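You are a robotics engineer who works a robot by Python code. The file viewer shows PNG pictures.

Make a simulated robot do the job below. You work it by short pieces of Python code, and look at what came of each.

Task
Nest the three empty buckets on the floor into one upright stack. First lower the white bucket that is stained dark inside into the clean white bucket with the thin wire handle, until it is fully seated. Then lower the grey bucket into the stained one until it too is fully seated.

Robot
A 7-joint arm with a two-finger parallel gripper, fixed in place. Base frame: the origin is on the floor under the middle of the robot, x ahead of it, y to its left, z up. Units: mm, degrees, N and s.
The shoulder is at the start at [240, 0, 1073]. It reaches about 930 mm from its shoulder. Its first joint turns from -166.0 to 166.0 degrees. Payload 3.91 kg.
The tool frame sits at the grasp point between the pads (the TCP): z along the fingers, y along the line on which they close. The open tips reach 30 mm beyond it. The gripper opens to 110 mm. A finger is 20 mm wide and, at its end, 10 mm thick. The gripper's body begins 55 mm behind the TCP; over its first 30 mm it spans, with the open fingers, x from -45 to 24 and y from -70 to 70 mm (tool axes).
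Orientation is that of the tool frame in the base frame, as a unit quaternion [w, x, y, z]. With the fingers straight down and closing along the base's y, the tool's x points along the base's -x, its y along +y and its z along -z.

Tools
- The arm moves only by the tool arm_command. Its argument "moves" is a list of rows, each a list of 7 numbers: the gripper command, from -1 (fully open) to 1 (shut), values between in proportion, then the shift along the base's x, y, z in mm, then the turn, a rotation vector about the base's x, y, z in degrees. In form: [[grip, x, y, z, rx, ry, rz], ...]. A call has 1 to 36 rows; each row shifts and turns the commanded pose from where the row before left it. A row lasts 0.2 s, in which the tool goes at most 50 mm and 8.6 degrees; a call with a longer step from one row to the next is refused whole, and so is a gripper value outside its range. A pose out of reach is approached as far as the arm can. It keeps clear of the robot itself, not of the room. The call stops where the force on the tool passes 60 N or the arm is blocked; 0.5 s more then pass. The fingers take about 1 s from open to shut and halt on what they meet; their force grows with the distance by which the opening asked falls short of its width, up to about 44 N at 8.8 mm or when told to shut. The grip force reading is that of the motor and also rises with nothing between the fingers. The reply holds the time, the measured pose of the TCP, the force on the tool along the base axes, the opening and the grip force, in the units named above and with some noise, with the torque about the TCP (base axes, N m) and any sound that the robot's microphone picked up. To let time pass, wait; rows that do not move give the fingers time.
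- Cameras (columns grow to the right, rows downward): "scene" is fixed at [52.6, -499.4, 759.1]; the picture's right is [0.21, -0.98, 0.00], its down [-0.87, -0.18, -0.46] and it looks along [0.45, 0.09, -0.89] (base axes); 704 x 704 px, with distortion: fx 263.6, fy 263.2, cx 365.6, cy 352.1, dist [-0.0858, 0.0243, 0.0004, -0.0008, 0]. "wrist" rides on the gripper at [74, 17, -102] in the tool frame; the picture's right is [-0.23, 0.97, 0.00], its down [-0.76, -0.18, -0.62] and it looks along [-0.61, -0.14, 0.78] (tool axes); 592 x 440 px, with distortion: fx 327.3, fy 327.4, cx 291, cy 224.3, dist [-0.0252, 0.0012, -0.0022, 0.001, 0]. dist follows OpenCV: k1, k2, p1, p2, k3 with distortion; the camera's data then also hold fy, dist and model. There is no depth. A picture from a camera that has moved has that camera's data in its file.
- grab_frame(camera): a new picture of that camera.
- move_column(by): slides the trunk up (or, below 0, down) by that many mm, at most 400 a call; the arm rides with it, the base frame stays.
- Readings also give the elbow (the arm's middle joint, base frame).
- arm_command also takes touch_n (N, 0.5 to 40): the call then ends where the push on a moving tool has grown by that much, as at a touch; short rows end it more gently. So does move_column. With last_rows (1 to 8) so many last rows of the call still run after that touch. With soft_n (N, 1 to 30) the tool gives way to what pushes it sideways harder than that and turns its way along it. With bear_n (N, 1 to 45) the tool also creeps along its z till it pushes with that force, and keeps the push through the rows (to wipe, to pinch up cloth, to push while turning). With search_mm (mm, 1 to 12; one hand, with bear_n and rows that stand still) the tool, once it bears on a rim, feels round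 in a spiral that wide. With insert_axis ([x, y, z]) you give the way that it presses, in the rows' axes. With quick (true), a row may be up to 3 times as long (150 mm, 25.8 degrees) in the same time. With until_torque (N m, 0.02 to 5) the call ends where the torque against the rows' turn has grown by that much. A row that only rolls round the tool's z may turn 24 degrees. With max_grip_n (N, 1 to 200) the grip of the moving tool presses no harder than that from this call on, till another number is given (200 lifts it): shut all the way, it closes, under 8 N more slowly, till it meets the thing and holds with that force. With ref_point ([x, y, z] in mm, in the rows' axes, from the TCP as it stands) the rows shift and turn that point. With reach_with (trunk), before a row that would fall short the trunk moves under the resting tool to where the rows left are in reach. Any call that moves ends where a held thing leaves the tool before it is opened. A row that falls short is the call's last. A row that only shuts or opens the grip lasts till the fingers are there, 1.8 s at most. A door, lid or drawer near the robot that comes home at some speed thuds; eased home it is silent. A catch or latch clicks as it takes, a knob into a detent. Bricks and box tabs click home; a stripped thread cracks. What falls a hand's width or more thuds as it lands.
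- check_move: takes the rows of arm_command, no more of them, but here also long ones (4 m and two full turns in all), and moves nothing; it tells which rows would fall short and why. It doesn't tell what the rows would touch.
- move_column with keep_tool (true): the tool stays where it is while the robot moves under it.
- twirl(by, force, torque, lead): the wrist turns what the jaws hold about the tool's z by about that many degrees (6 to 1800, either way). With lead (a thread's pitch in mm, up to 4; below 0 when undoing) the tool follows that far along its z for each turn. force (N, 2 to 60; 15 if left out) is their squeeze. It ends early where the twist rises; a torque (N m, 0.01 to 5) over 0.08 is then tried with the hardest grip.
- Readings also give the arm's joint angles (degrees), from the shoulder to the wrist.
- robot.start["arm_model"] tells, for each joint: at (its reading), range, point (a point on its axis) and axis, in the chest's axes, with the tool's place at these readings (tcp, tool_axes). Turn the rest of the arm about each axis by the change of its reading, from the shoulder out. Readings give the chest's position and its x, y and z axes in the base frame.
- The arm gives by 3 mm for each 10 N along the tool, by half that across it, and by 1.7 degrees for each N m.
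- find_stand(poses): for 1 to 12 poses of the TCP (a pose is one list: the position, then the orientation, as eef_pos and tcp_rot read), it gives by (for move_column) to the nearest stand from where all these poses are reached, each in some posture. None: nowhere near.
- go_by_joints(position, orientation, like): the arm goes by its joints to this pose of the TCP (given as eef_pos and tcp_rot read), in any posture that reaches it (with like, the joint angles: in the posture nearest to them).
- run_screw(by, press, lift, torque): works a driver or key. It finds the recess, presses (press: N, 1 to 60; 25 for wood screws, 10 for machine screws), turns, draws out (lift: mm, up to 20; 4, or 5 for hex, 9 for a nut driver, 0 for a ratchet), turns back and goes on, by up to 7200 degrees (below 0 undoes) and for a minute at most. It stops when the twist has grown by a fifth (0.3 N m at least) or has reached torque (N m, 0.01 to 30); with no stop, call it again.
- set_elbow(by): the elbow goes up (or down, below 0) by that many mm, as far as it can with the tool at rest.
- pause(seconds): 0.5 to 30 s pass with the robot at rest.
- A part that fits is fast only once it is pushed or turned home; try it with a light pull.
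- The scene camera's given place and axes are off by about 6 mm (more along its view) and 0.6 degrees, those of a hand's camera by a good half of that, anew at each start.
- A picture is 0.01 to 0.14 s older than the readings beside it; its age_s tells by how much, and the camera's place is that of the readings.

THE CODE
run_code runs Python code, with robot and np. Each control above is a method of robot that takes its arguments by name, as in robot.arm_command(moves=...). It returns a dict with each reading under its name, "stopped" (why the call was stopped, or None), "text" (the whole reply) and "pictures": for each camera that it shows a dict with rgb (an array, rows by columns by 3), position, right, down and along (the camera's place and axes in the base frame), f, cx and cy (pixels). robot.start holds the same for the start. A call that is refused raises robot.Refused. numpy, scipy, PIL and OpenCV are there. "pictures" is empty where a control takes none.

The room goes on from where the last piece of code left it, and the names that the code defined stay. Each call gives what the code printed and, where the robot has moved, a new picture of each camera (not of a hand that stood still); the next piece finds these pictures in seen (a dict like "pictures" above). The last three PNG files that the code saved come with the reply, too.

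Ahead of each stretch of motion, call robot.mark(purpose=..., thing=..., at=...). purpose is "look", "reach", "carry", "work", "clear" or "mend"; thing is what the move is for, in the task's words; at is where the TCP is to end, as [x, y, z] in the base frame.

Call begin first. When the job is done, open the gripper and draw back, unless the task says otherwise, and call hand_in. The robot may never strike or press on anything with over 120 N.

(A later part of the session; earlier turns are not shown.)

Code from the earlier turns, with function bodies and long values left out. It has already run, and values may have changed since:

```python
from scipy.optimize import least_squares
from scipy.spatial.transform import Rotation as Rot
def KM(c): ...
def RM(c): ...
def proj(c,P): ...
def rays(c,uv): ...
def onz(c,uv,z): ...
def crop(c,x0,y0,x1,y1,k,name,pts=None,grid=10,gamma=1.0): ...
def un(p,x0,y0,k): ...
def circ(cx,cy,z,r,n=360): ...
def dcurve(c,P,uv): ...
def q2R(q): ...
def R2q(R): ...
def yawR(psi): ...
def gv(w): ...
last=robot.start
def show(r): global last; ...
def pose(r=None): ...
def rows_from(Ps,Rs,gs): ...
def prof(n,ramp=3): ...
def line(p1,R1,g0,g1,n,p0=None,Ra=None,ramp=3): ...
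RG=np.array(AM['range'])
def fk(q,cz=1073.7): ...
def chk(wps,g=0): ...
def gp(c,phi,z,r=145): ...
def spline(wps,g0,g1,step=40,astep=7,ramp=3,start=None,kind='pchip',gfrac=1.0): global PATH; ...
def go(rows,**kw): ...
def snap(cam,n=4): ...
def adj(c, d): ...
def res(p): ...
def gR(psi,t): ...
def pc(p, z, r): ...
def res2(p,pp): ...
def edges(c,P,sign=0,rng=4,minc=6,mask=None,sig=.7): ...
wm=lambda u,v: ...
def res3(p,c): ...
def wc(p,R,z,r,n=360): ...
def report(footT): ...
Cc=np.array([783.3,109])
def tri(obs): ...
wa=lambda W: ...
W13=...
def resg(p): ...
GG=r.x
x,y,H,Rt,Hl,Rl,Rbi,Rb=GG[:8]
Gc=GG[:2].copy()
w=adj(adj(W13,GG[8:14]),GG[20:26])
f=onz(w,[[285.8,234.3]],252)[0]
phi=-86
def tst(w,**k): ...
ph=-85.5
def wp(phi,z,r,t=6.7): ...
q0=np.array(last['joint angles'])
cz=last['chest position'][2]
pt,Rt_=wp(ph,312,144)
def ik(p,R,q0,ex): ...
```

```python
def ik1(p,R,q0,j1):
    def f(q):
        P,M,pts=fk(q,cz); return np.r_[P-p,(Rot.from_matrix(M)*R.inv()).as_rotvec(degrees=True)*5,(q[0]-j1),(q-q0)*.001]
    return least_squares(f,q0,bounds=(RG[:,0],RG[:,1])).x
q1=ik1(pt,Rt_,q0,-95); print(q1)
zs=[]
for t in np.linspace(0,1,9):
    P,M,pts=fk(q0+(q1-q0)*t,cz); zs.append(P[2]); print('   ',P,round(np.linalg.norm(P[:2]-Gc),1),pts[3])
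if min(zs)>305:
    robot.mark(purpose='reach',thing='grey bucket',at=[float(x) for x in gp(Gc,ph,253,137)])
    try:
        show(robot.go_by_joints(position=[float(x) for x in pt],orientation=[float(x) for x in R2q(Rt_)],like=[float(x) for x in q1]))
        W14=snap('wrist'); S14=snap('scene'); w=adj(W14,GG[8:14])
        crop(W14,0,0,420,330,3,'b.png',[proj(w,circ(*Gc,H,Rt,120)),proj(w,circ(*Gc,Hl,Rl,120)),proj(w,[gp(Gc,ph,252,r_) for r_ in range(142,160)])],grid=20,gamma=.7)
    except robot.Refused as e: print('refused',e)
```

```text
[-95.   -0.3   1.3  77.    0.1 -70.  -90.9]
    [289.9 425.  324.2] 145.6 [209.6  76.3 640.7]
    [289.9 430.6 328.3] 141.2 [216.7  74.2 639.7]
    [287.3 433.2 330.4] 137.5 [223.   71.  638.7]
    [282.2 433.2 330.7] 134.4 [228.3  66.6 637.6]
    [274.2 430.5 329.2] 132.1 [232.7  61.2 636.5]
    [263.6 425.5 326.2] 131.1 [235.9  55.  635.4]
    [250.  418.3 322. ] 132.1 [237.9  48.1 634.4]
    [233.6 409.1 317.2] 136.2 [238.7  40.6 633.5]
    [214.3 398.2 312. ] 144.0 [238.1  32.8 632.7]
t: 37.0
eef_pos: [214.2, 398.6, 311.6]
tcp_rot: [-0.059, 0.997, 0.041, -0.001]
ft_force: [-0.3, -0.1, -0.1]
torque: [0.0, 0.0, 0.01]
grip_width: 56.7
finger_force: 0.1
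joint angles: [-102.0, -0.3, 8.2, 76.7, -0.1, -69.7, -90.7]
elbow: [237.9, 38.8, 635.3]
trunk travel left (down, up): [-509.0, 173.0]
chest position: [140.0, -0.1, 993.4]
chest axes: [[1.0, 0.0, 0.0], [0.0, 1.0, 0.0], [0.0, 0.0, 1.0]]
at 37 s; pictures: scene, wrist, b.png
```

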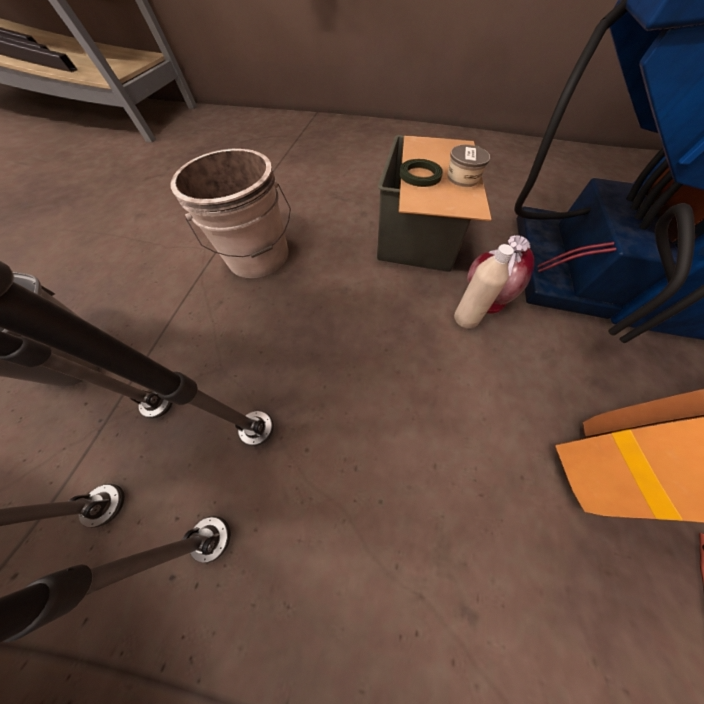

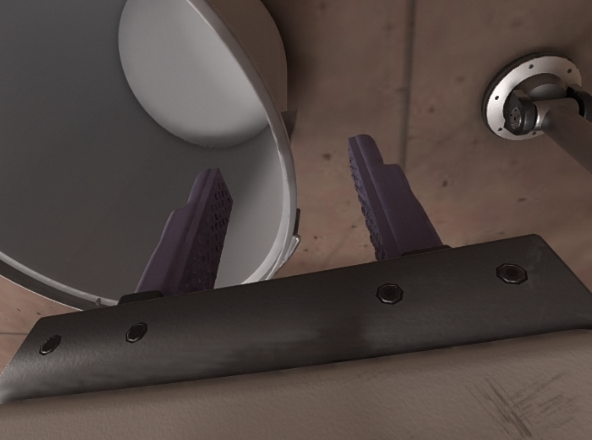

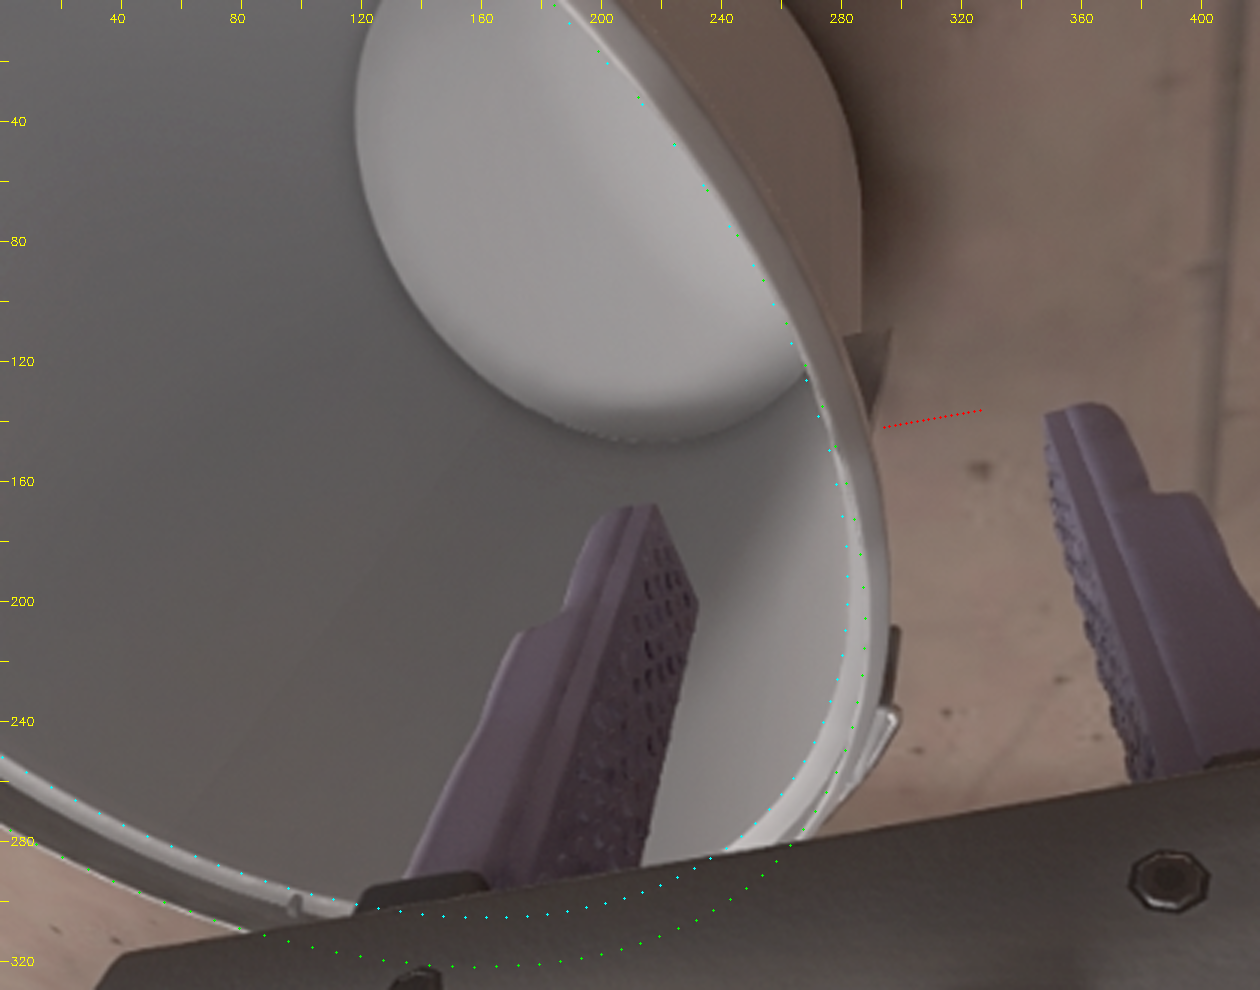

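```python
for z in (204,208,212):
    f=onz(w,[[296.5,109]],z)[0]; print(f,np.linalg.norm(f[:2]-Gc),np.degrees(np.arctan2(f[1]-Gc[1],f[0]-Gc[0])))
Gp,GR=wp(ph,252,137.5)
for d in ([10,0,40],[30,5,50],[50,10,55]):
  print(d,chk([(Gp,GR),(Gp+[2,0,15],GR),(Gp+d,GR),([400,390,520],gR(160,6.7)),([540,240,625],gR(130,6.7)),(gp(Cc,187,620,137),gR(97,6.7)),(gp(Cc,187,350,137),gR(97,6.7))])['text'])
if go(line(Gp,GR,gv(56),gv(40),5,ramp=2)):
    W15=snap('wrist'); S15=snap('scene'); w=adj(W15,GG[8:14])
    crop(W15,0,0,420,330,3,'b.png',[proj(w,circ(*Gc,H,Rt,120)),proj(w,circ(*Gc,Hl,Rl,120)),proj(w,[gp(Gc,ph,z,140) for z in range(208,252,2)])],grid=20,gamma=.7)
```

```text
[213.9 403.5 204. ] 138.70497730089596 -85.47743621291612
[215.4 402.9 208. ] 139.42145292679575 -84.90531411347693
[216.8 402.3 212. ] 140.15168711995847 -84.33909791329552
[10, 0, 40] would fall short: row 1, 2, 3 (row 1: the arm would meet the robot's body; short by 56.0 mm and 0.0 degrees; another posture of the arm reaches the last pose; with reach_with the robot looks for a place from which the rows are in reach)
[30, 5, 50] would fall short: row 1, 2 (row 1: the arm would meet the robot's body; short by 56.0 mm and 0.0 degrees; another posture of the arm reaches the last pose; with reach_with the robot looks for a place from which the rows are in reach)
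[50, 10, 55] would fall short: row 1, 2 (row 1: the arm would meet the robot's body; short by 56.0 mm and 0.0 degrees; another posture of the arm reaches the last pose; with reach_with the robot looks for a place from which the rows are in reach)
NOT MOVED: would fall short: row 2, 3, 4 (row 2: the arm would meet the robot's body; short by 15.0 mm and 0.0 degrees; another posture of the arm reaches the last pose; with reach_with the robot looks for a place from which the rows are in reach)
at 37 s; pictures: scene, wrist
```

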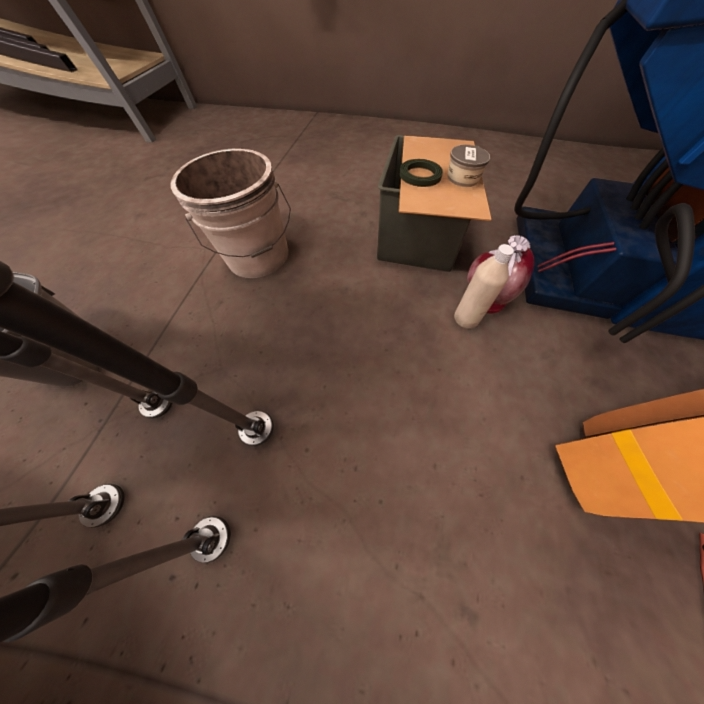

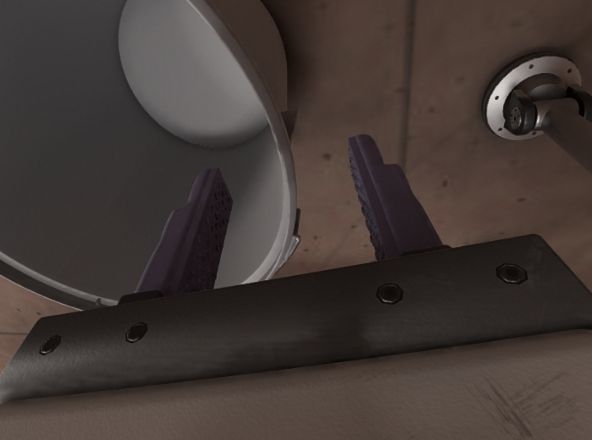

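```python
q0=np.array(last['joint angles']); cz=last['chest position'][2]
ph=-85.2; Gp,GR=wp(ph,252,137.5)
q1=ik1(Gp,GR,q0,-75); print(q1)
rs=[]
for t in np.linspace(0,1,9):
    P,M,pts=fk(q0+(q1-q0)*t,cz); rs.append(np.linalg.norm(P[:2]-Gc)); print('   ',P,round(rs[-1],1),pts[3])
if min(rs)>129 and max(rs)<148:
    robot.mark(purpose='reach',thing='grey bucket',at=[float(x) for x in Gp])
    try:
        show(robot.go_by_joints(position=[float(x) for x in Gp],orientation=[float(x) for x in R2q(GR)],like=[float(x) for x in q1]))
        W15=snap('wrist'); S15=snap('scene'); w=adj(W15,GG[8:14])
        crop(W15,0,0,420,330,3,'b.png',[proj(w,circ(*Gc,H,Rt,120)),proj(w,circ(*Gc,Hl,Rl,120)),proj(w,[gp(Gc,ph,z,140) for z in range(208,252,2)])],grid=20,gamma=.7)
    except robot.Refused as e: print('refused',e)
```

```text
[-75.    5.9 -21.7  59.6   2.3 -58.5 -89.1]
    [214.6 397.7 310.7] 144.6 [238.3  32.9 633.3]
    [209.9 399.5 303.1] 142.5 [237.2  37.7 633.8]
    [206.4 401.2 295.8] 140.6 [236.7  42.6 634.3]
    [204.3 402.8 288.5] 139.0 [236.8  47.5 634.9]
    [203.4 404.1 281.3] 137.7 [237.4  52.3 635.6]
    [204.  405.  274.1] 136.8 [238.7  57.1 636.3]
    [206.  405.5 266.8] 136.3 [240.5  61.7 637.1]
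    [209.5 405.5 259.5] 136.5 [242.8  66.2 637.9]
    [214.5 404.8 252. ] 137.5 [245.7  70.4 638.8]
refused it found no way there; nothing moved
at 37 s; pictures: scene, wrist
```

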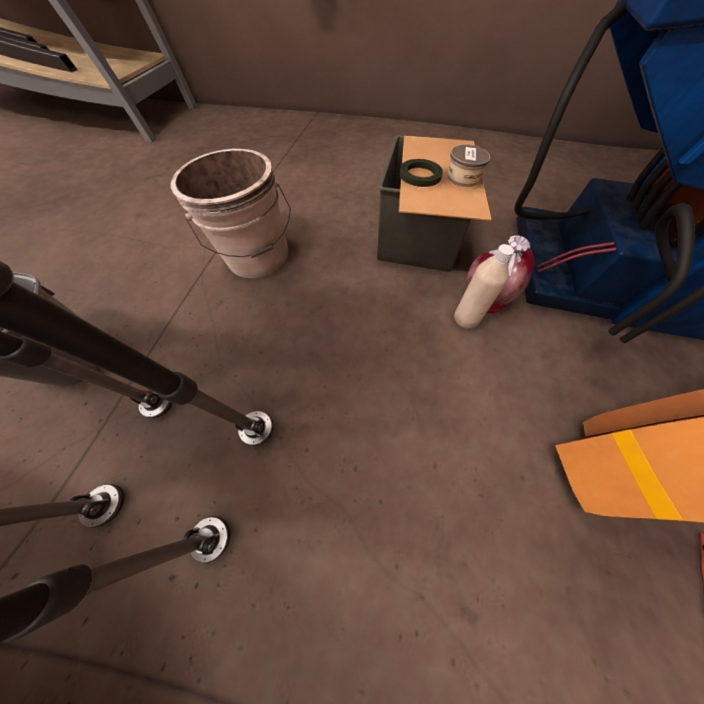

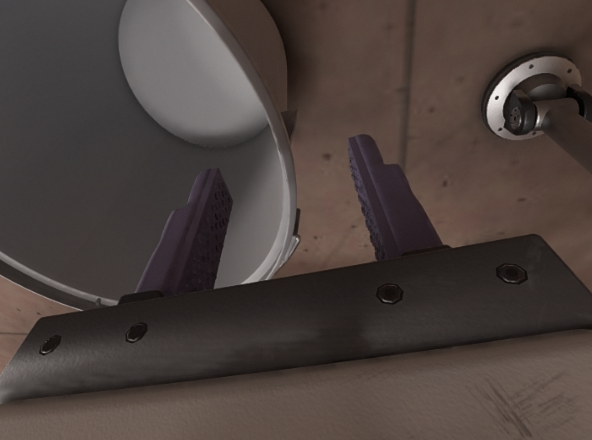

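```python
p,R=pose()
print(robot.find_stand(poses=[[float(x) for x in list(Gp)+R2q(GR)]])['text'])
for d in ([0,6,0],[0,20,0],[0,0,20],[20,0,0],[0,0,-20],[10,3,-20],[20,5,-30],[0,20,-30]):
    print(d,chk([(p+d,R)])['text'][:120])
print(tst([wp(-80,285,141),(Gp,GR)],step=20,astep=6))
print(tst([(Gp,GR)],step=8,astep=6))
o=np.array([0,0,60])
for d in ([10,0,40],[30,5,50],[50,10,55]):
  print(d,chk([(Gp+o,GR),(Gp+o+[2,0,15],GR),(Gp+o+d,GR),(o+[400,390,520],gR(160,6.7)),(o+[540,240,625],gR(130,6.7)),(o+gp(Cc,187,620,137),gR(97,6.7)),(o+gp(Cc,187,350,137),gR(97,6.7))])['text'])
```

```text
by: -100.0
[0, 6, 0] every row is in reach
[0, 20, 0] every row is in reach
[0, 0, 20] every row is in reach
[20, 0, 0] every row is in reach
[0, 0, -20] would fall short: row 1 (row 1: the arm would meet the robot's body; short by 16.0 mm and 0.0 degrees; another posture o
[10, 3, -20] would fall short: row 1 (row 1: the arm would meet the robot's body; short by 18.0 mm and 0.0 degrees; another posture o
[20, 5, -30] every row is in reach
[0, 20, -30] every row is in reach
(6, "would fall short: row 4 (row 4: the arm would meet the robot's body; short by 17.0 mm and 2.0 degrees; another posture of the arm reaches the last pose; with reach_with t")
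(11, 'every row is in reach')
[10, 0, 40] every row is in reach
[30, 5, 50] every row is in reach
[50, 10, 55] every row is in reach
at 37 s; pictures: scene, wrist
```

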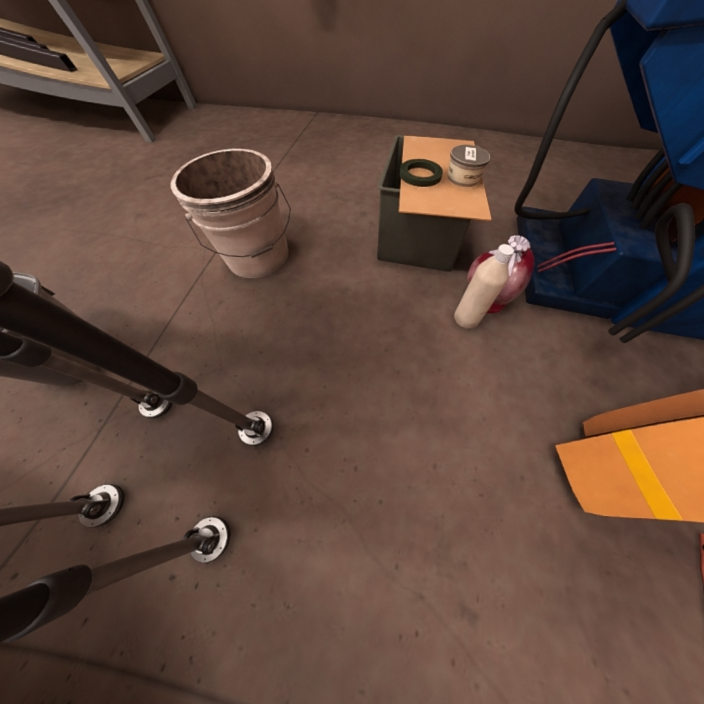

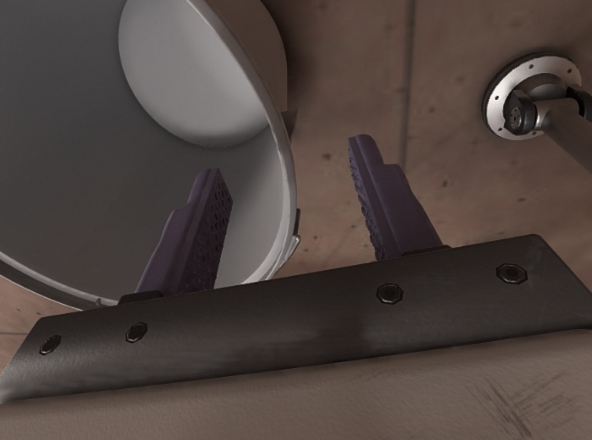

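```python
robot.mark(purpose='reach',thing='grey bucket',at=[float(x) for x in Gp])
show(robot.move_column(by=-59))
W15=snap('wrist'); S15=snap('scene'); w=adj(W15,GG[8:14])
crop(W15,0,0,420,330,3,'b.png',[proj(w,circ(*Gc,H,Rt,120)),proj(w,circ(*Gc,Hl,Rl,120)),proj(w,[gp(Gc,ph,z,140) for z in range(208,252,2)])],grid=20,gamma=.7)
```

```text
t: 37.7
eef_pos: [213.7, 398.2, 308.3]
tcp_rot: [-0.058, 0.997, 0.04, -0.001]
ft_force: [0.5, 0.0, -0.9]
torque: [-0.03, 0.03, 0.0]
grip_width: 56.7
finger_force: 0.2
joint angles: [-101.9, -0.1, 8.1, 76.0, 0.0, -69.3, -90.8]
elbow: [237.0, 36.1, 635.4]
out of reach, approached as far as the arm can: row 1 (row 1: the arm would meet the robot's body; short by 56.0 mm and 0.0 degrees)
trunk travel left (down, up): [-506.0, 176.0]
chest position: [140.0, -0.1, 993.4]
chest axes: [[1.0, 0.0, 0.0], [0.0, 1.0, 0.0], [0.0, 0.0, 1.0]]
at 38 s; pictures: scene, wrist, b.png
```

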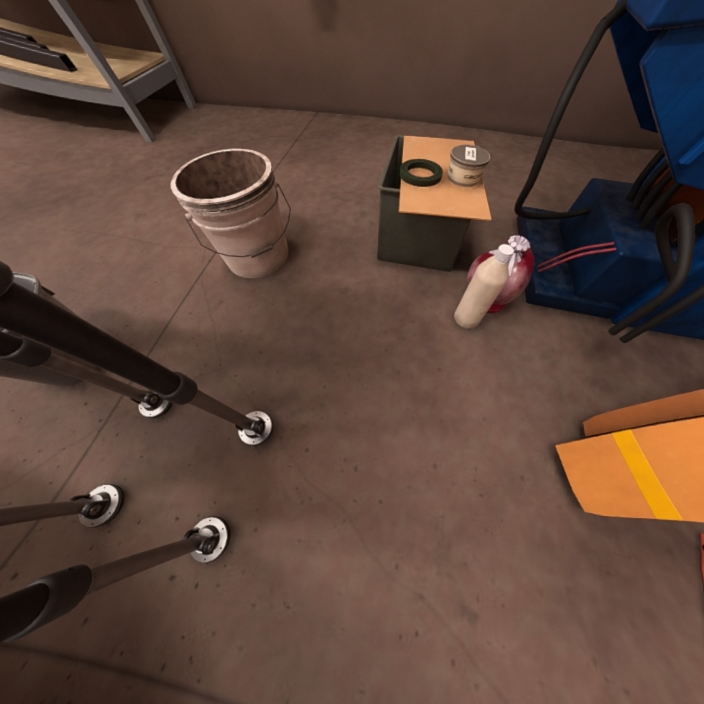

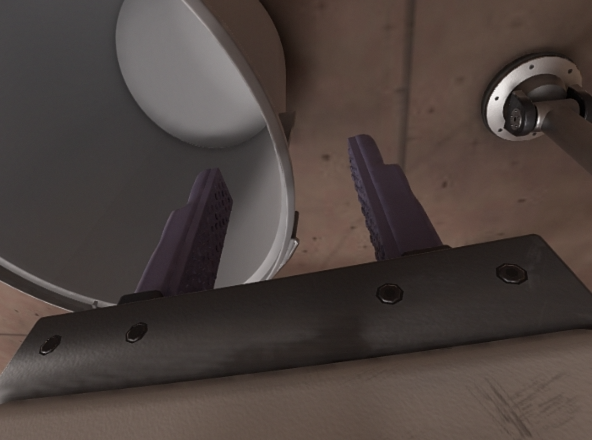

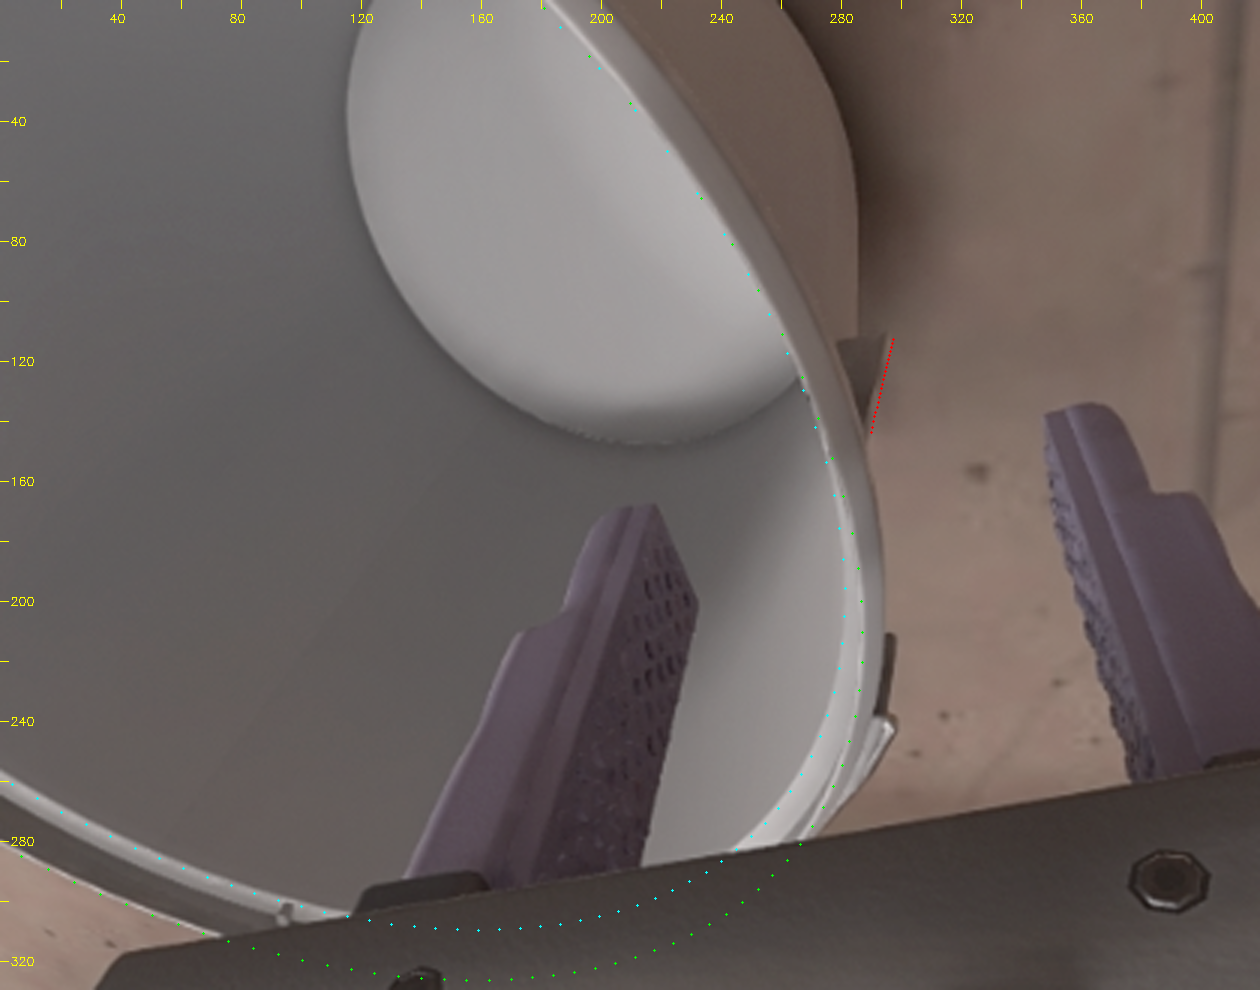

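```python
import re
p,R=pose()
def short(t):
    m=re.search(r'short: (row [\d, ]+) \(row (\d+): (.*?); short by ([\d.]+) mm',t)
    return None if not m else (m.group(1),m.group(3),float(m.group(4)))
for d in ([0,0,-60],[0,7,-60],[0,15,-60],[0,25,-60],[0,40,-60],[15,0,-60],[30,0,-60],[45,0,-60],[-20,0,-60],[-40,0,-60],[0,-20,-60],[-60,0,0],[0,-60,0],[-60,-60,0],[-60,60,0],[60,-60,0],[0,0,80],[0,-60,60],[-60,0,60]):
    print(d,short(chk([(p+d,R)])['text']))
for t in (0,3,10,14):
    print('tilt',t,short(chk([(p+[0,6,0],gR(184.8,t)),(Gp,gR(184.8,t))])['text']))
for a in (-80,-75,-70,-65,-60):
    print('phi',a,short(chk([wp(a,310,143),wp(a,252,137.5)])['text']),short(chk([wp(a,310,143),wp(a,220,134)])['text']))
```

```text
[0, 0, -60] ('row 1', "the arm would meet the robot's body", 60.0)
[0, 7, -60] ('row 1', "the arm would meet the robot's body", 60.0)
[0, 15, -60] ('row 1', "the arm would meet the robot's body", 61.0)
[0, 25, -60] ('row 1', "the arm would meet the robot's body", 65.0)
[0, 40, -60] ('row 1', "the arm would meet the robot's body", 72.0)
[15, 0, -60] ('row 1', "the arm would meet the robot's body", 61.0)
[30, 0, -60] ('row 1', "the arm would meet the robot's body", 67.0)
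[45, 0, -60] ('row 1', "the arm would meet the robot's body", 73.0)
[-20, 0, -60] ('row 1', "the arm would meet the robot's body", 63.0)
[-40, 0, -60] ('row 1', "the arm would meet the robot's body", 72.0)
[0, -20, -60] ('row 1', "the arm would meet the robot's body", 63.0)
[-60, 0, 0] ('row 1', "the arm would meet the robot's body", 56.0)
[0, -60, 0] ('row 1', "the arm would meet the robot's body", 59.0)
[-60, -60, 0] ('row 1', "the arm would meet the robot's body", 84.0)
[-60, 60, 0] None
[60, -60, 0] None
[0, 0, 80] None
[0, -60, 60] ('row 1', "the arm would meet the robot's body", 18.0)
[-60, 0, 60] None
tilt 0 None
tilt 3 None
tilt 10 ('row 1, 2', "the arm would meet the robot's body", 5.0)
tilt 14 ('row 1, 2', "the arm would meet the robot's body", 6.0)
phi -80 ('row 2', "the arm would meet the robot's body", 50.0) ('row 2', "the arm would meet the robot's body", 82.0)
phi -75 ('row 2', "the arm would meet the robot's body", 45.0) ('row 2', "the arm would meet the robot's body", 78.0)
phi -70 None None
phi -65 None None
phi -60 None None
at 38 s; pictures: scene, wrist
```

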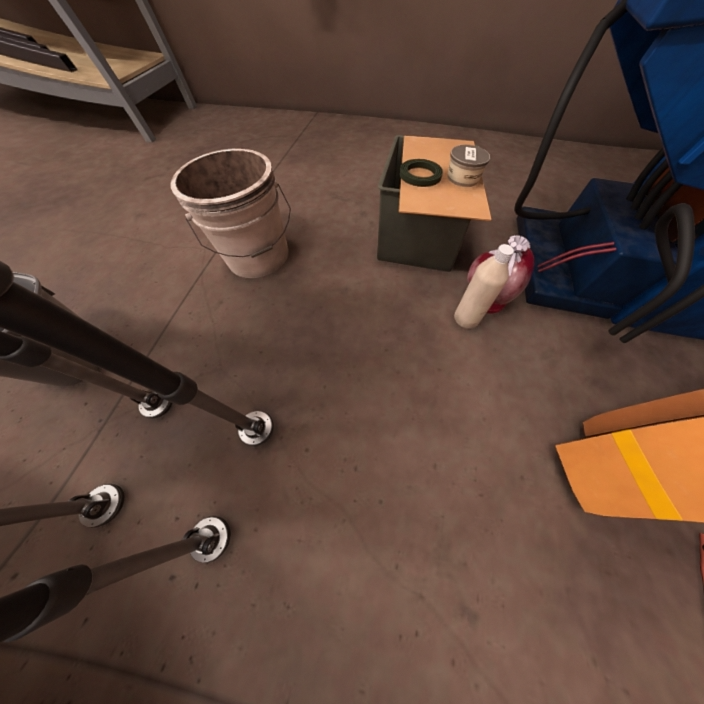

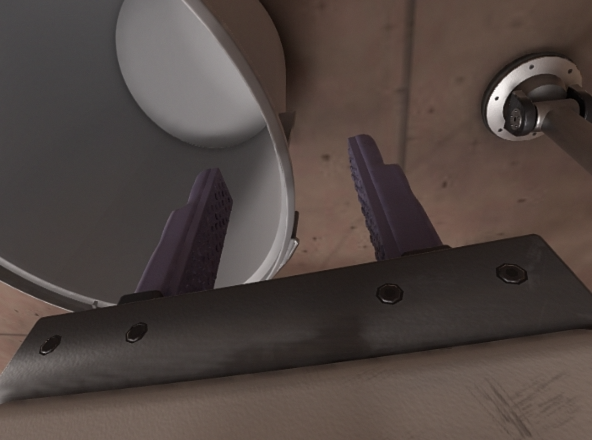

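```python
for t in (2,3,4,5):
    print('tilt',t,short(chk([(p+[0,6,0],gR(184.8,t)),(Gp,gR(184.8,t))])['text']),short(chk([(p+[0,6,0],gR(184.8,t)),(Gp,gR(184.8,t)),(Gp+[0,-60,0],gR(184.8,t))])['text']))
Gp,GR=wp(ph,252,135.5,3)
print(tst([wp(ph,306,137.5,3),(Gp,GR)],step=20,astep=3,ramp=1.5)); print(PATH)
for d in ([10,5,40],[30,10,50],[50,10,55]):
  print(d,chk([wp(ph,308,137.5,3),(Gp,GR),(Gp+[2,1,15],GR),(Gp+d,gR(184.8,4.5)),([400,390,520],gR(160,6.7)),([540,240,625],gR(130,6.7)),(gp(Cc,187,620,137),gR(97,6.7)),(gp(Cc,187,350,137),gR(97,6.7))])['text'])
```

```text
tilt 2 None ('row 3', "the arm would meet the robot's body", 60.0)
tilt 3 None ('row 3', "the arm would meet the robot's body", 60.0)
tilt 4 ('row 2', "the arm would meet the robot's body", 26.0) ('row 2', "the arm would meet the robot's body", 26.0)
tilt 5 ('row 2', "the arm would meet the robot's body", 37.0) ('row 2, 3', "the arm would meet the robot's body", 37.0)
(5, 'every row is in reach')
[[ 213.7  398.2  308.3 -175.4    0.2   -6.7]
 [ 214.   400.6  308.1 -175.3    0.1   -5.3]
 [ 214.5  405.6  301.3 -175.2    0.    -3. ]
 [ 214.4  406.5  281.3 -175.2    0.    -3. ]
 [ 214.4  406.7  261.3 -175.2    0.    -3. ]
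 [ 214.3  406.8  252.  -175.2    0.    -3. ]]
[10, 5, 40] would fall short: row 6 (row 6: joint 6 at its end (1 is at the shoulder); short by 80.0 mm and 10.0 degrees; another posture of the arm reaches the last pose; with reach_with the robot looks for a place from which the rows are in reach)
[30, 10, 50] would fall short: row 6 (row 6: joint 6 at its end (1 is at the shoulder); short by 80.0 mm and 10.0 degrees; another posture of the arm reaches the last pose; with reach_with the robot looks for a place from which the rows are in reach)
[50, 10, 55] would fall short: row 6 (row 6: joint 6 at its end (1 is at the shoulder); short by 83.0 mm and 11.0 degrees; another posture of the arm reaches the last pose; with reach_with the robot looks for a place from which the rows are in reach)
at 38 s; pictures: scene, wrist
```

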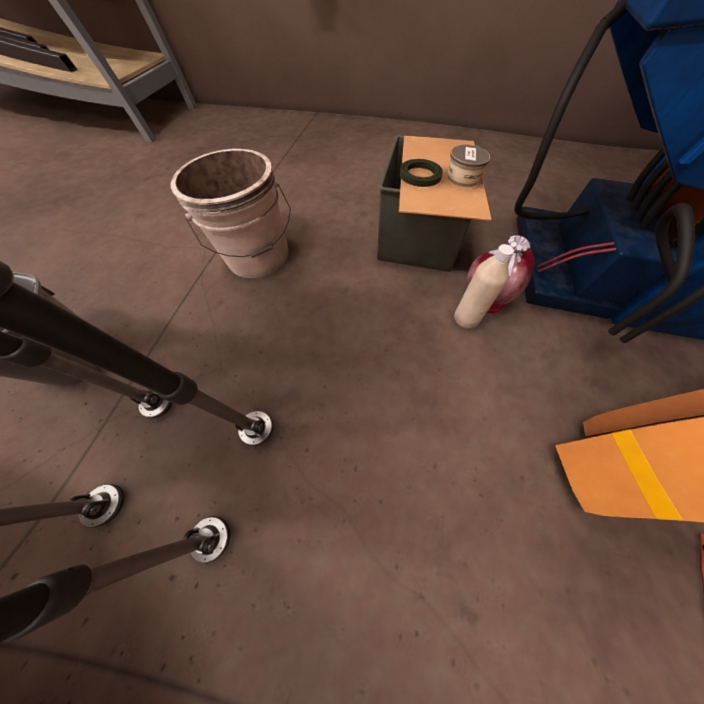

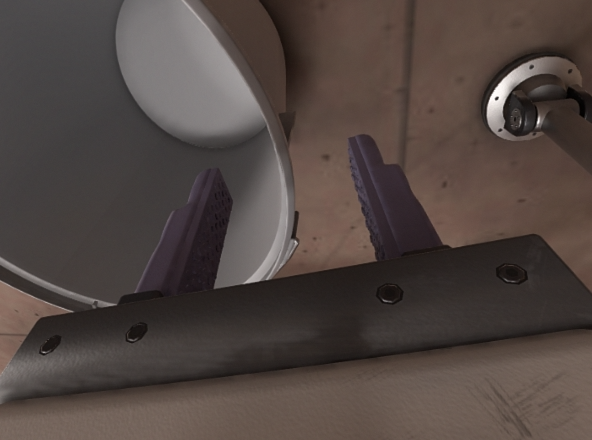

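```python
Gp,GR=wp(ph,252,134.8,2.5)
robot.mark(purpose='reach',thing='grey bucket',at=[float(x) for x in Gp])
rows=spline([wp(ph,306,136.5,2.5),(Gp,GR)],gv(56),gv(40),step=20,astep=3,ramp=1.5)
if go(rows):
    W15=snap('wrist'); S15=snap('scene'); w=adj(W15,GG[8:14])
    crop(W15,0,0,420,330,3,'b.png',[proj(w,circ(*Gc,H,Rt,120)),proj(w,circ(*Gc,Hl,Rl,120)),proj(w,[gp(Gc,ph,z,140) for z in range(208,252,2)]),proj(w,circ(*Gc,3,Rbi,120))],grid=20,gamma=.7)
```

```text
t: 41.6
eef_pos: [215.8, 408.5, 252.9]
tcp_rot: [-0.025, 0.999, 0.039, -0.001]
ft_force: [0.5, 0.5, -0.2]
torque: [-0.02, -0.01, -0.05]
grip_width: 40.1
finger_force: 0.1
joint angles: [-45.2, 15.6, -69.2, 57.1, 15.6, -60.9, -77.9]
elbow: [293.3, 99.6, 648.8]
joints allow a turn about the tool's z of: [0.0, -130.0]
trunk travel left (down, up): [-506.0, 176.0]
chest position: [139.5, -0.5, 991.6]
chest axes: [[1.0, 0.0, 0.0], [0.0, 1.0, 0.0], [0.0, 0.0, 1.0]]
at 42 s; pictures: scene, wrist, b.png
```

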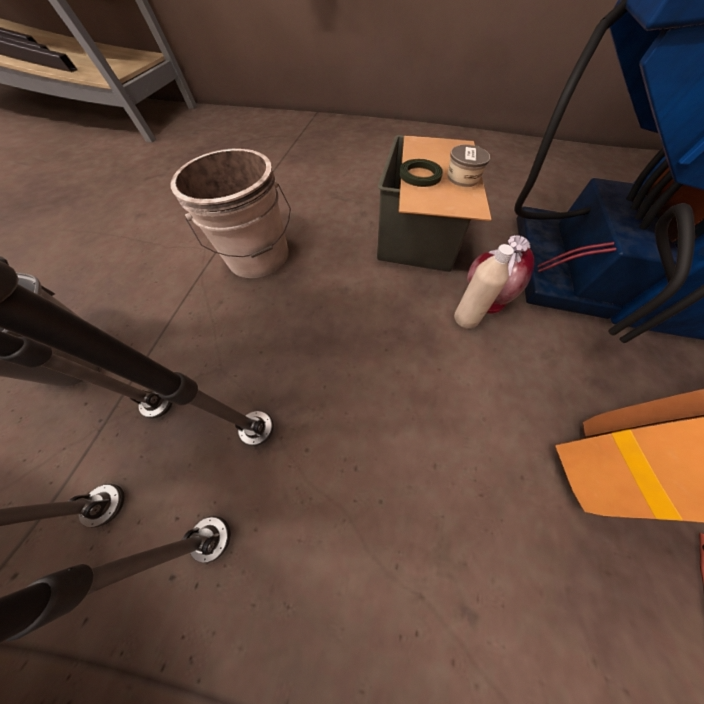

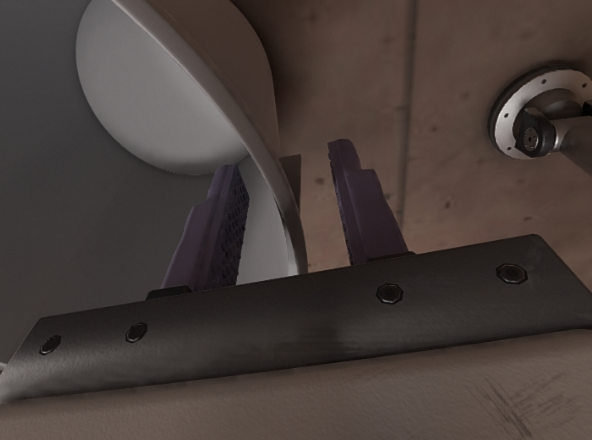

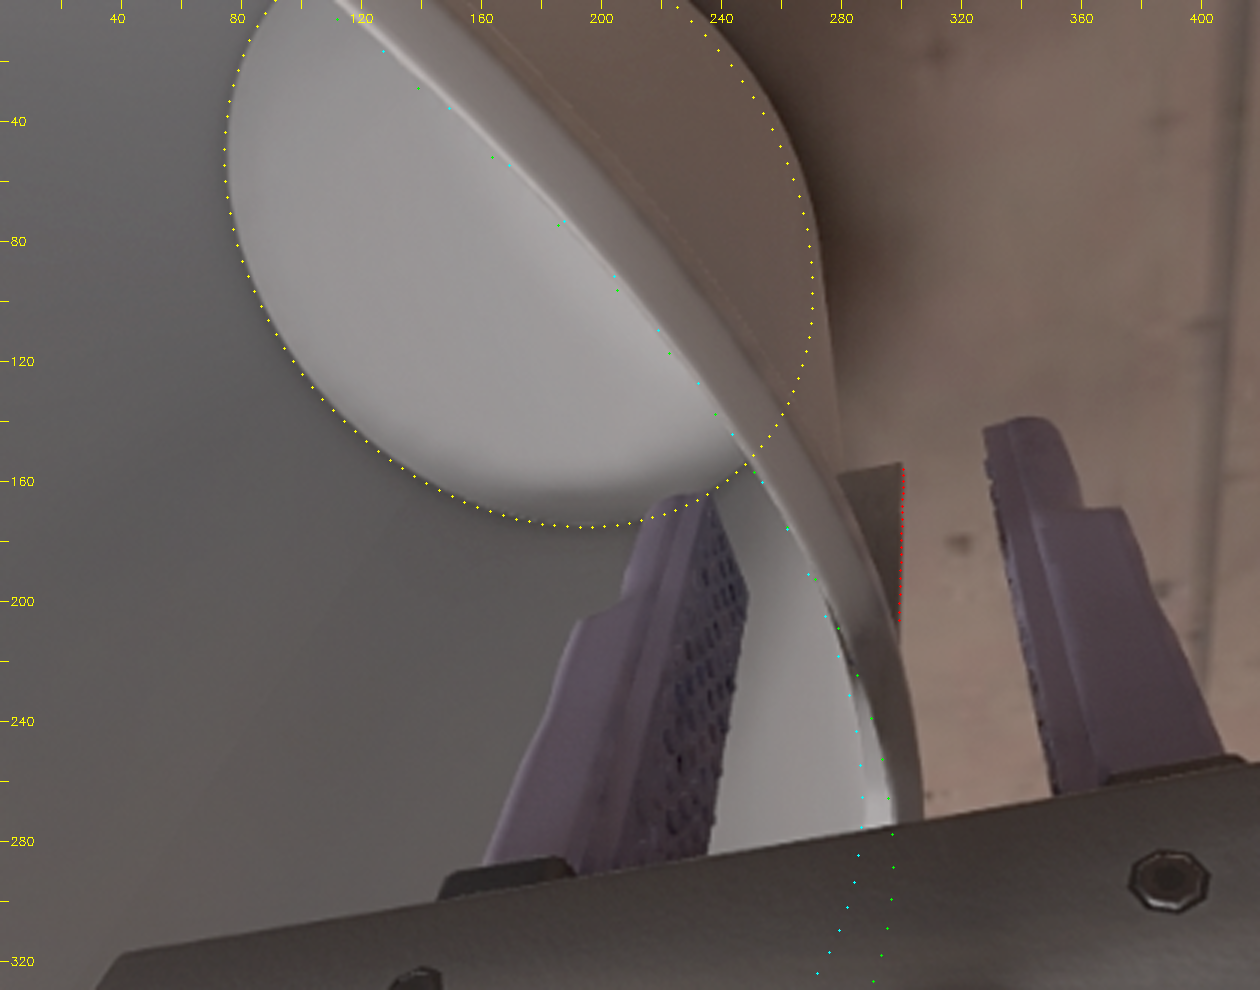

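```python
robot.mark(purpose='reach',thing='grey bucket',at=[float(x) for x in Gp])
show(robot.arm_command(moves=[[1,0,0,0,0,0,0]]*2))
W16=snap('wrist')
p,R=pose()
print(chk([(p+[0,0,80],R)])['text'])
print(chk([(p+[10,8,40],R)])['text'])
for mid in ([400,400,500],[420,420,520]):
  print(chk([(p+[15,10,50],gR(184.8,4.5)),(mid,gR(160,6.7)),([550,270,620],gR(130,6.7)),(gp(Cc,187,615,137),gR(97,6.7)),(gp(Cc,187,350,137),gR(97,6.7))])['text'])
```

```text
t: 42.7
eef_pos: [216.8, 411.2, 256.1]
tcp_rot: [-0.044, 0.998, 0.039, -0.002]
ft_force: [-1.2, -4.0, 8.5]
mean force: [0.24, -1.49, 3.15]
torque: [1.1, 0.31, 0.1]
grip_width: 8.9
finger_force: 43.7
joint angles: [-42.5, 14.0, -69.6, 59.0, 13.6, -59.7, -78.8]
elbow: [290.4, 89.5, 644.0]
joints allow a turn about the tool's z of: [0.0, -130.0]
the forearm leant on something, up to 8 N
trunk travel left (down, up): [-506.0, 176.0]
chest position: [139.3, -0.8, 991.8]
chest axes: [[1.0, 0.0, 0.0002], [0.0, 1.0, 0.0004], [-0.0002, -0.0004, 1.0]]
every row is in reach
every row is in reach
every row is in reach
every row is in reach
at 43 s; pictures: scene, wrist
```

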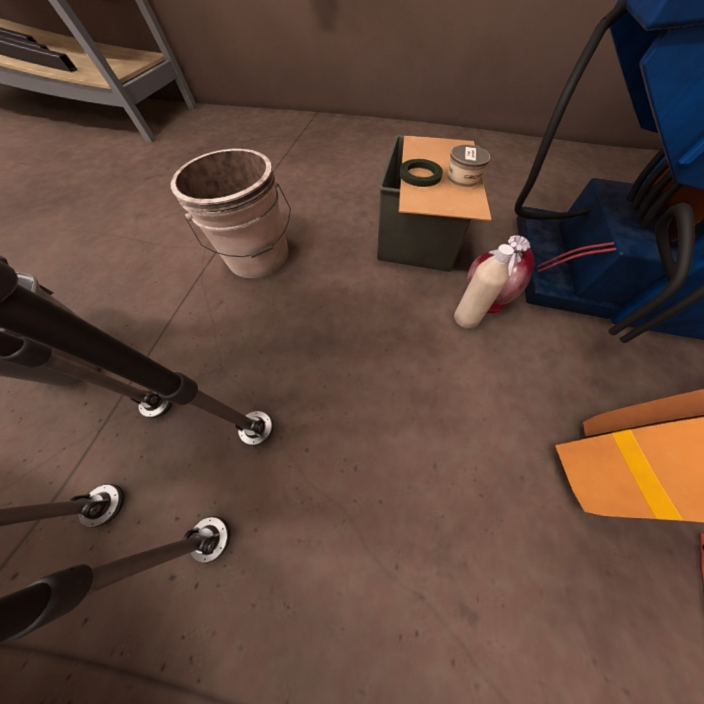

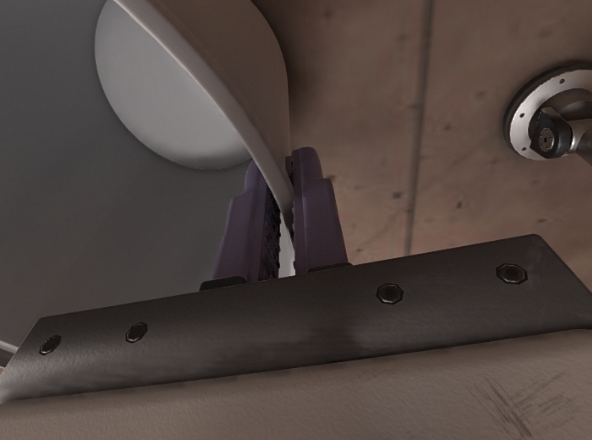

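```python
robot.mark(purpose='carry',thing='grey bucket',at=[float(x) for x in gp(Cc,187,376,137)])
rows=line(p+[35,15,65],gR(184,6.5),1,1,6,ramp=2.5)
if go(rows):
    W17=snap('wrist'); S17=snap('scene')
    crop(W17,0,0,420,400,3,'b.png',grid=20,gamma=.7)
```

```text
t: 45.2
eef_pos: [250.6, 421.5, 316.6]
tcp_rot: [-0.032, 0.999, 0.035, -0.003]
ft_force: [-0.1, -0.8, -3.2]
torque: [-0.47, -0.1, -0.01]
grip_width: 7.8
finger_force: 43.8
joint angles: [-31.2, 10.7, -69.3, 72.4, 10.2, -72.7, -86.3]
elbow: [288.0, 68.3, 643.2]
joints allow a turn about the tool's z of: [260.0, -140.0]
the forearm leant on something, up to 10 N
trunk travel left (down, up): [-506.0, 176.0]
chest position: [139.6, -0.3, 991.5]
chest axes: [[1.0, 0.0, -0.0001], [0.0, 1.0, -0.0003], [0.0001, 0.0003, 1.0]]
at 45 s; pictures: scene, wrist, b.png
```

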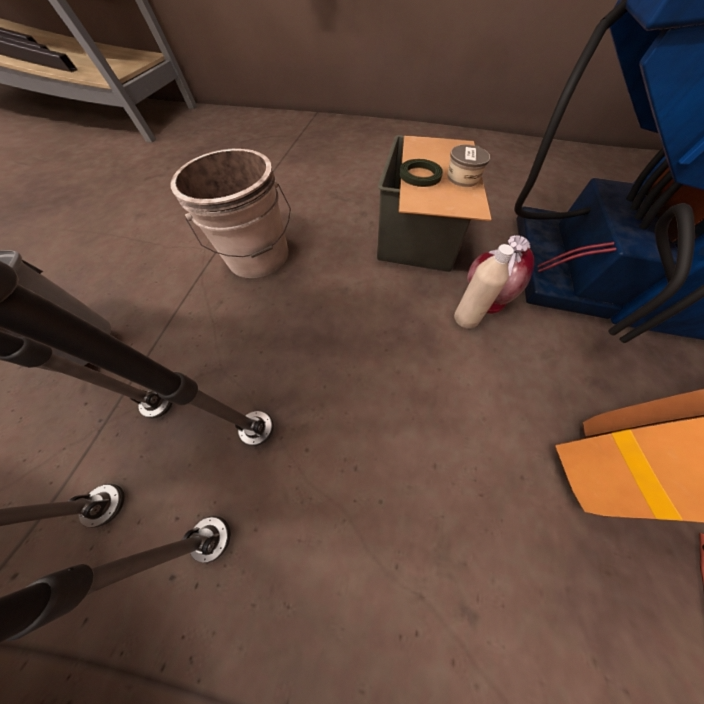

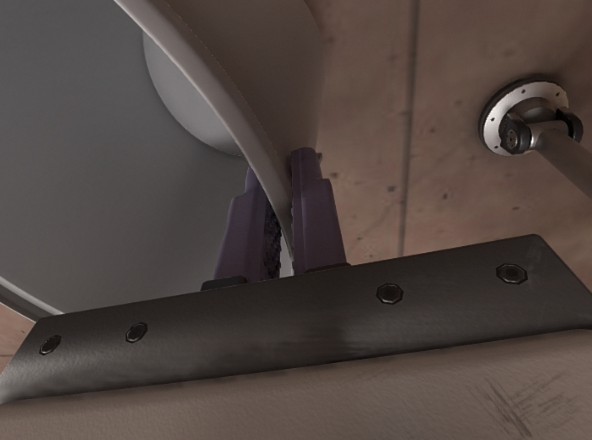

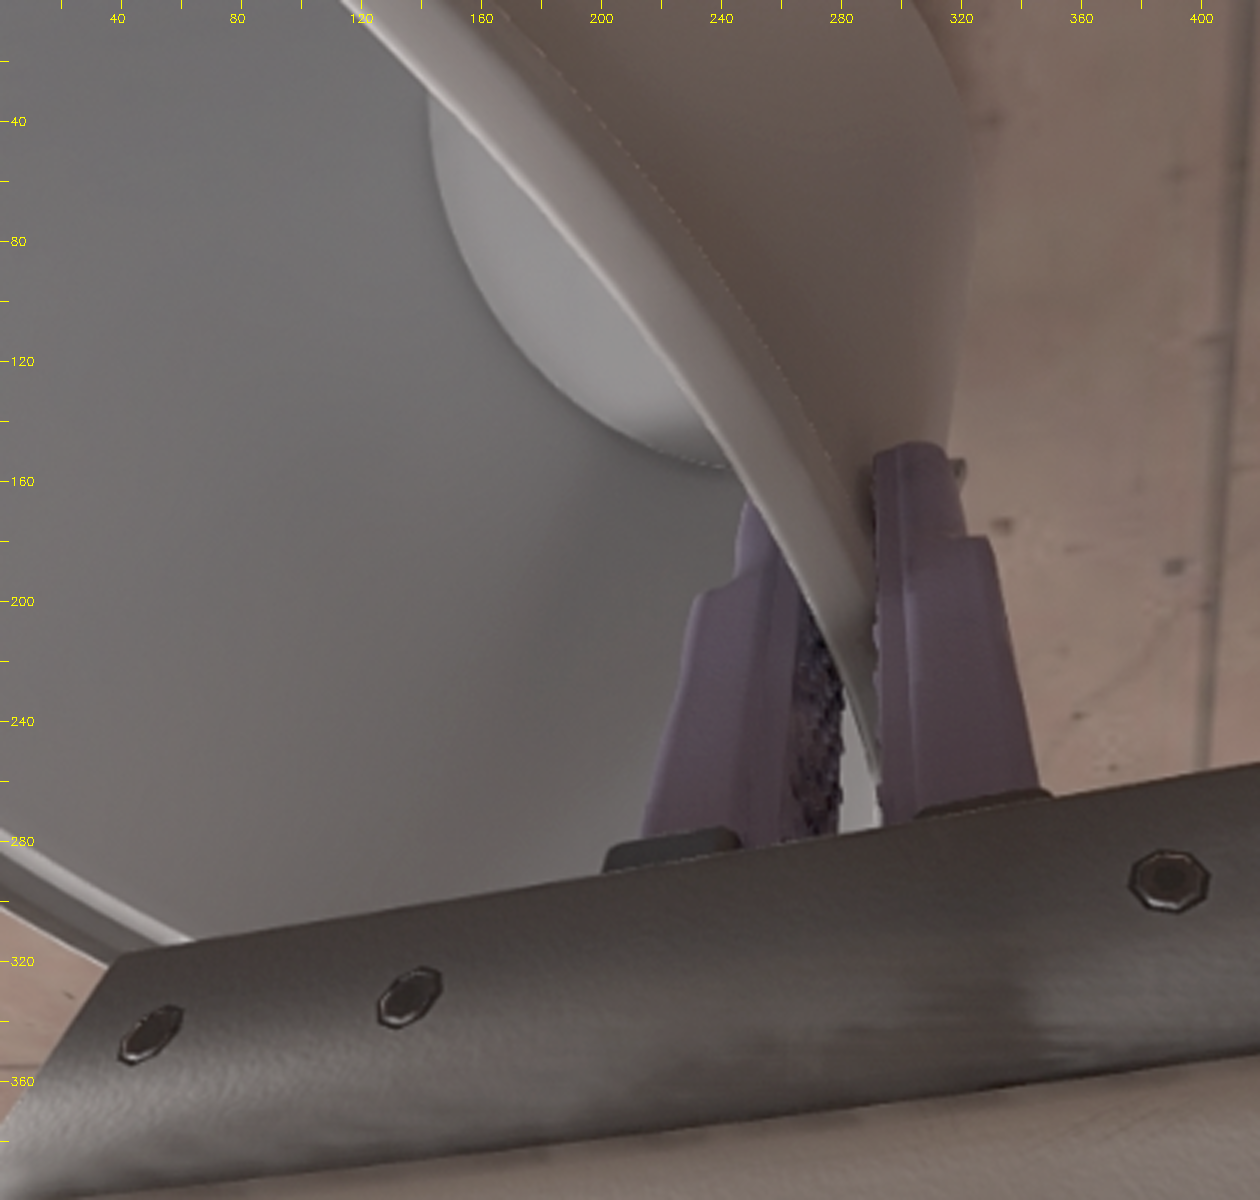

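```python
show(robot.pause(seconds=0.5))
W18=snap('wrist')
print('change',np.abs(W18['rgb'].astype(float)-W17['rgb'])[0:280,100:330].mean())
h_bot=un([[429,110],[436,190],[468,280],[520,355],[590,417],[660,452],[725,467]],0,0,3)
h_ob=un([[918,5],[950,65],[968,130]],0,0,3)
h_top=un([[352,5],[440,103],[520,186],[600,278],[680,385],[740,480],[795,572],[3,908],[60,935],[108,957]],0,0,3)
h_led=un([[3,830],[90,888],[185,937]],0,0,3)
def camT(W,b):
    c=adj(W,b); p,R=W['tcp']; o=dict(c); o['position']=R.inv().apply(c['position']-p)
    for k in ('right','down','along'): o[k]=R.inv().apply(c[k])
    return o
WT=camT(W17,GG[8:14])
def hc(v,z,r,n=360): # v: rim centre in tool (3), tilt about tool x, y ; bucket up = -tool z
    Rr=Rot.from_rotvec(np.radians([v[3],v[4],0])); return Rr.apply(circ(0,0,H-z,r,n))+v[:3]
def fith(bot,top,led,ob=None,v0=[0,-133,20,-15,0]):
    def f(v):
        o=[dcurve(WT,hc(v,3,Rbi),bot),dcurve(WT,hc(v,H,Rt),top)/1.5,dcurve(WT,hc(v,Hl,Rl),led)/1.5]
        if ob is not None: o.append(dcurve(WT,hc(v,0,Rb),ob)/2)
        return np.concatenate(o)
    r=least_squares(f,v0,loss='soft_l1'); print(r.x,np.sqrt((r.fun**2).mean()),np.sqrt(np.diag(np.linalg.inv(r.jac.T@r.jac)))); return r.x
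v=fith(h_bot,h_top,h_led,h_ob)
footG=hc(v,0,1).mean(0); print(footG)
p,R=pose(); print('foot',p+R.apply(footG),'lowest',(p+R.apply(hc(v,0,Rb)))[:,2].min())
crop(W18,0,0,420,400,3,'b.png',[proj(WT,hc(v,H,Rt,120)),proj(WT,hc(v,3,Rbi,120))],grid=20,gamma=.7)
```

```text
t: 45.7
eef_pos: [250.6, 421.6, 316.8]
tcp_rot: [-0.032, 0.999, 0.035, -0.003]
ft_force: [0.4, 0.1, -3.5]
mean force: [-0.06, 0.26, -4.14]
torque: [-0.49, -0.11, -0.01]
grip_width: 7.8
finger_force: 43.5
joint angles: [-31.1, 10.6, -69.3, 72.4, 10.2, -72.7, -86.4]
elbow: [288.0, 68.3, 643.2]
trunk travel left (down, up): [-506.0, 176.0]
chest position: [139.6, -0.3, 991.5]
chest axes: [[1.0, 0.0, -0.0001], [0.0, 1.0, -0.0002], [0.0001, 0.0002, 1.0]]
change 1.1978933747412008
[  -2.5 -132.7   25.3  -15.2   -0.2] 0.7097905776829746 [1.3 0.6 0.9 0.2 0.3]
[ -3.4 -63.8 279.6]
foot [240.5 502.7  41.9] lowest 21.1517642983232
at 46 s; pictures: scene, wrist, b.png
```

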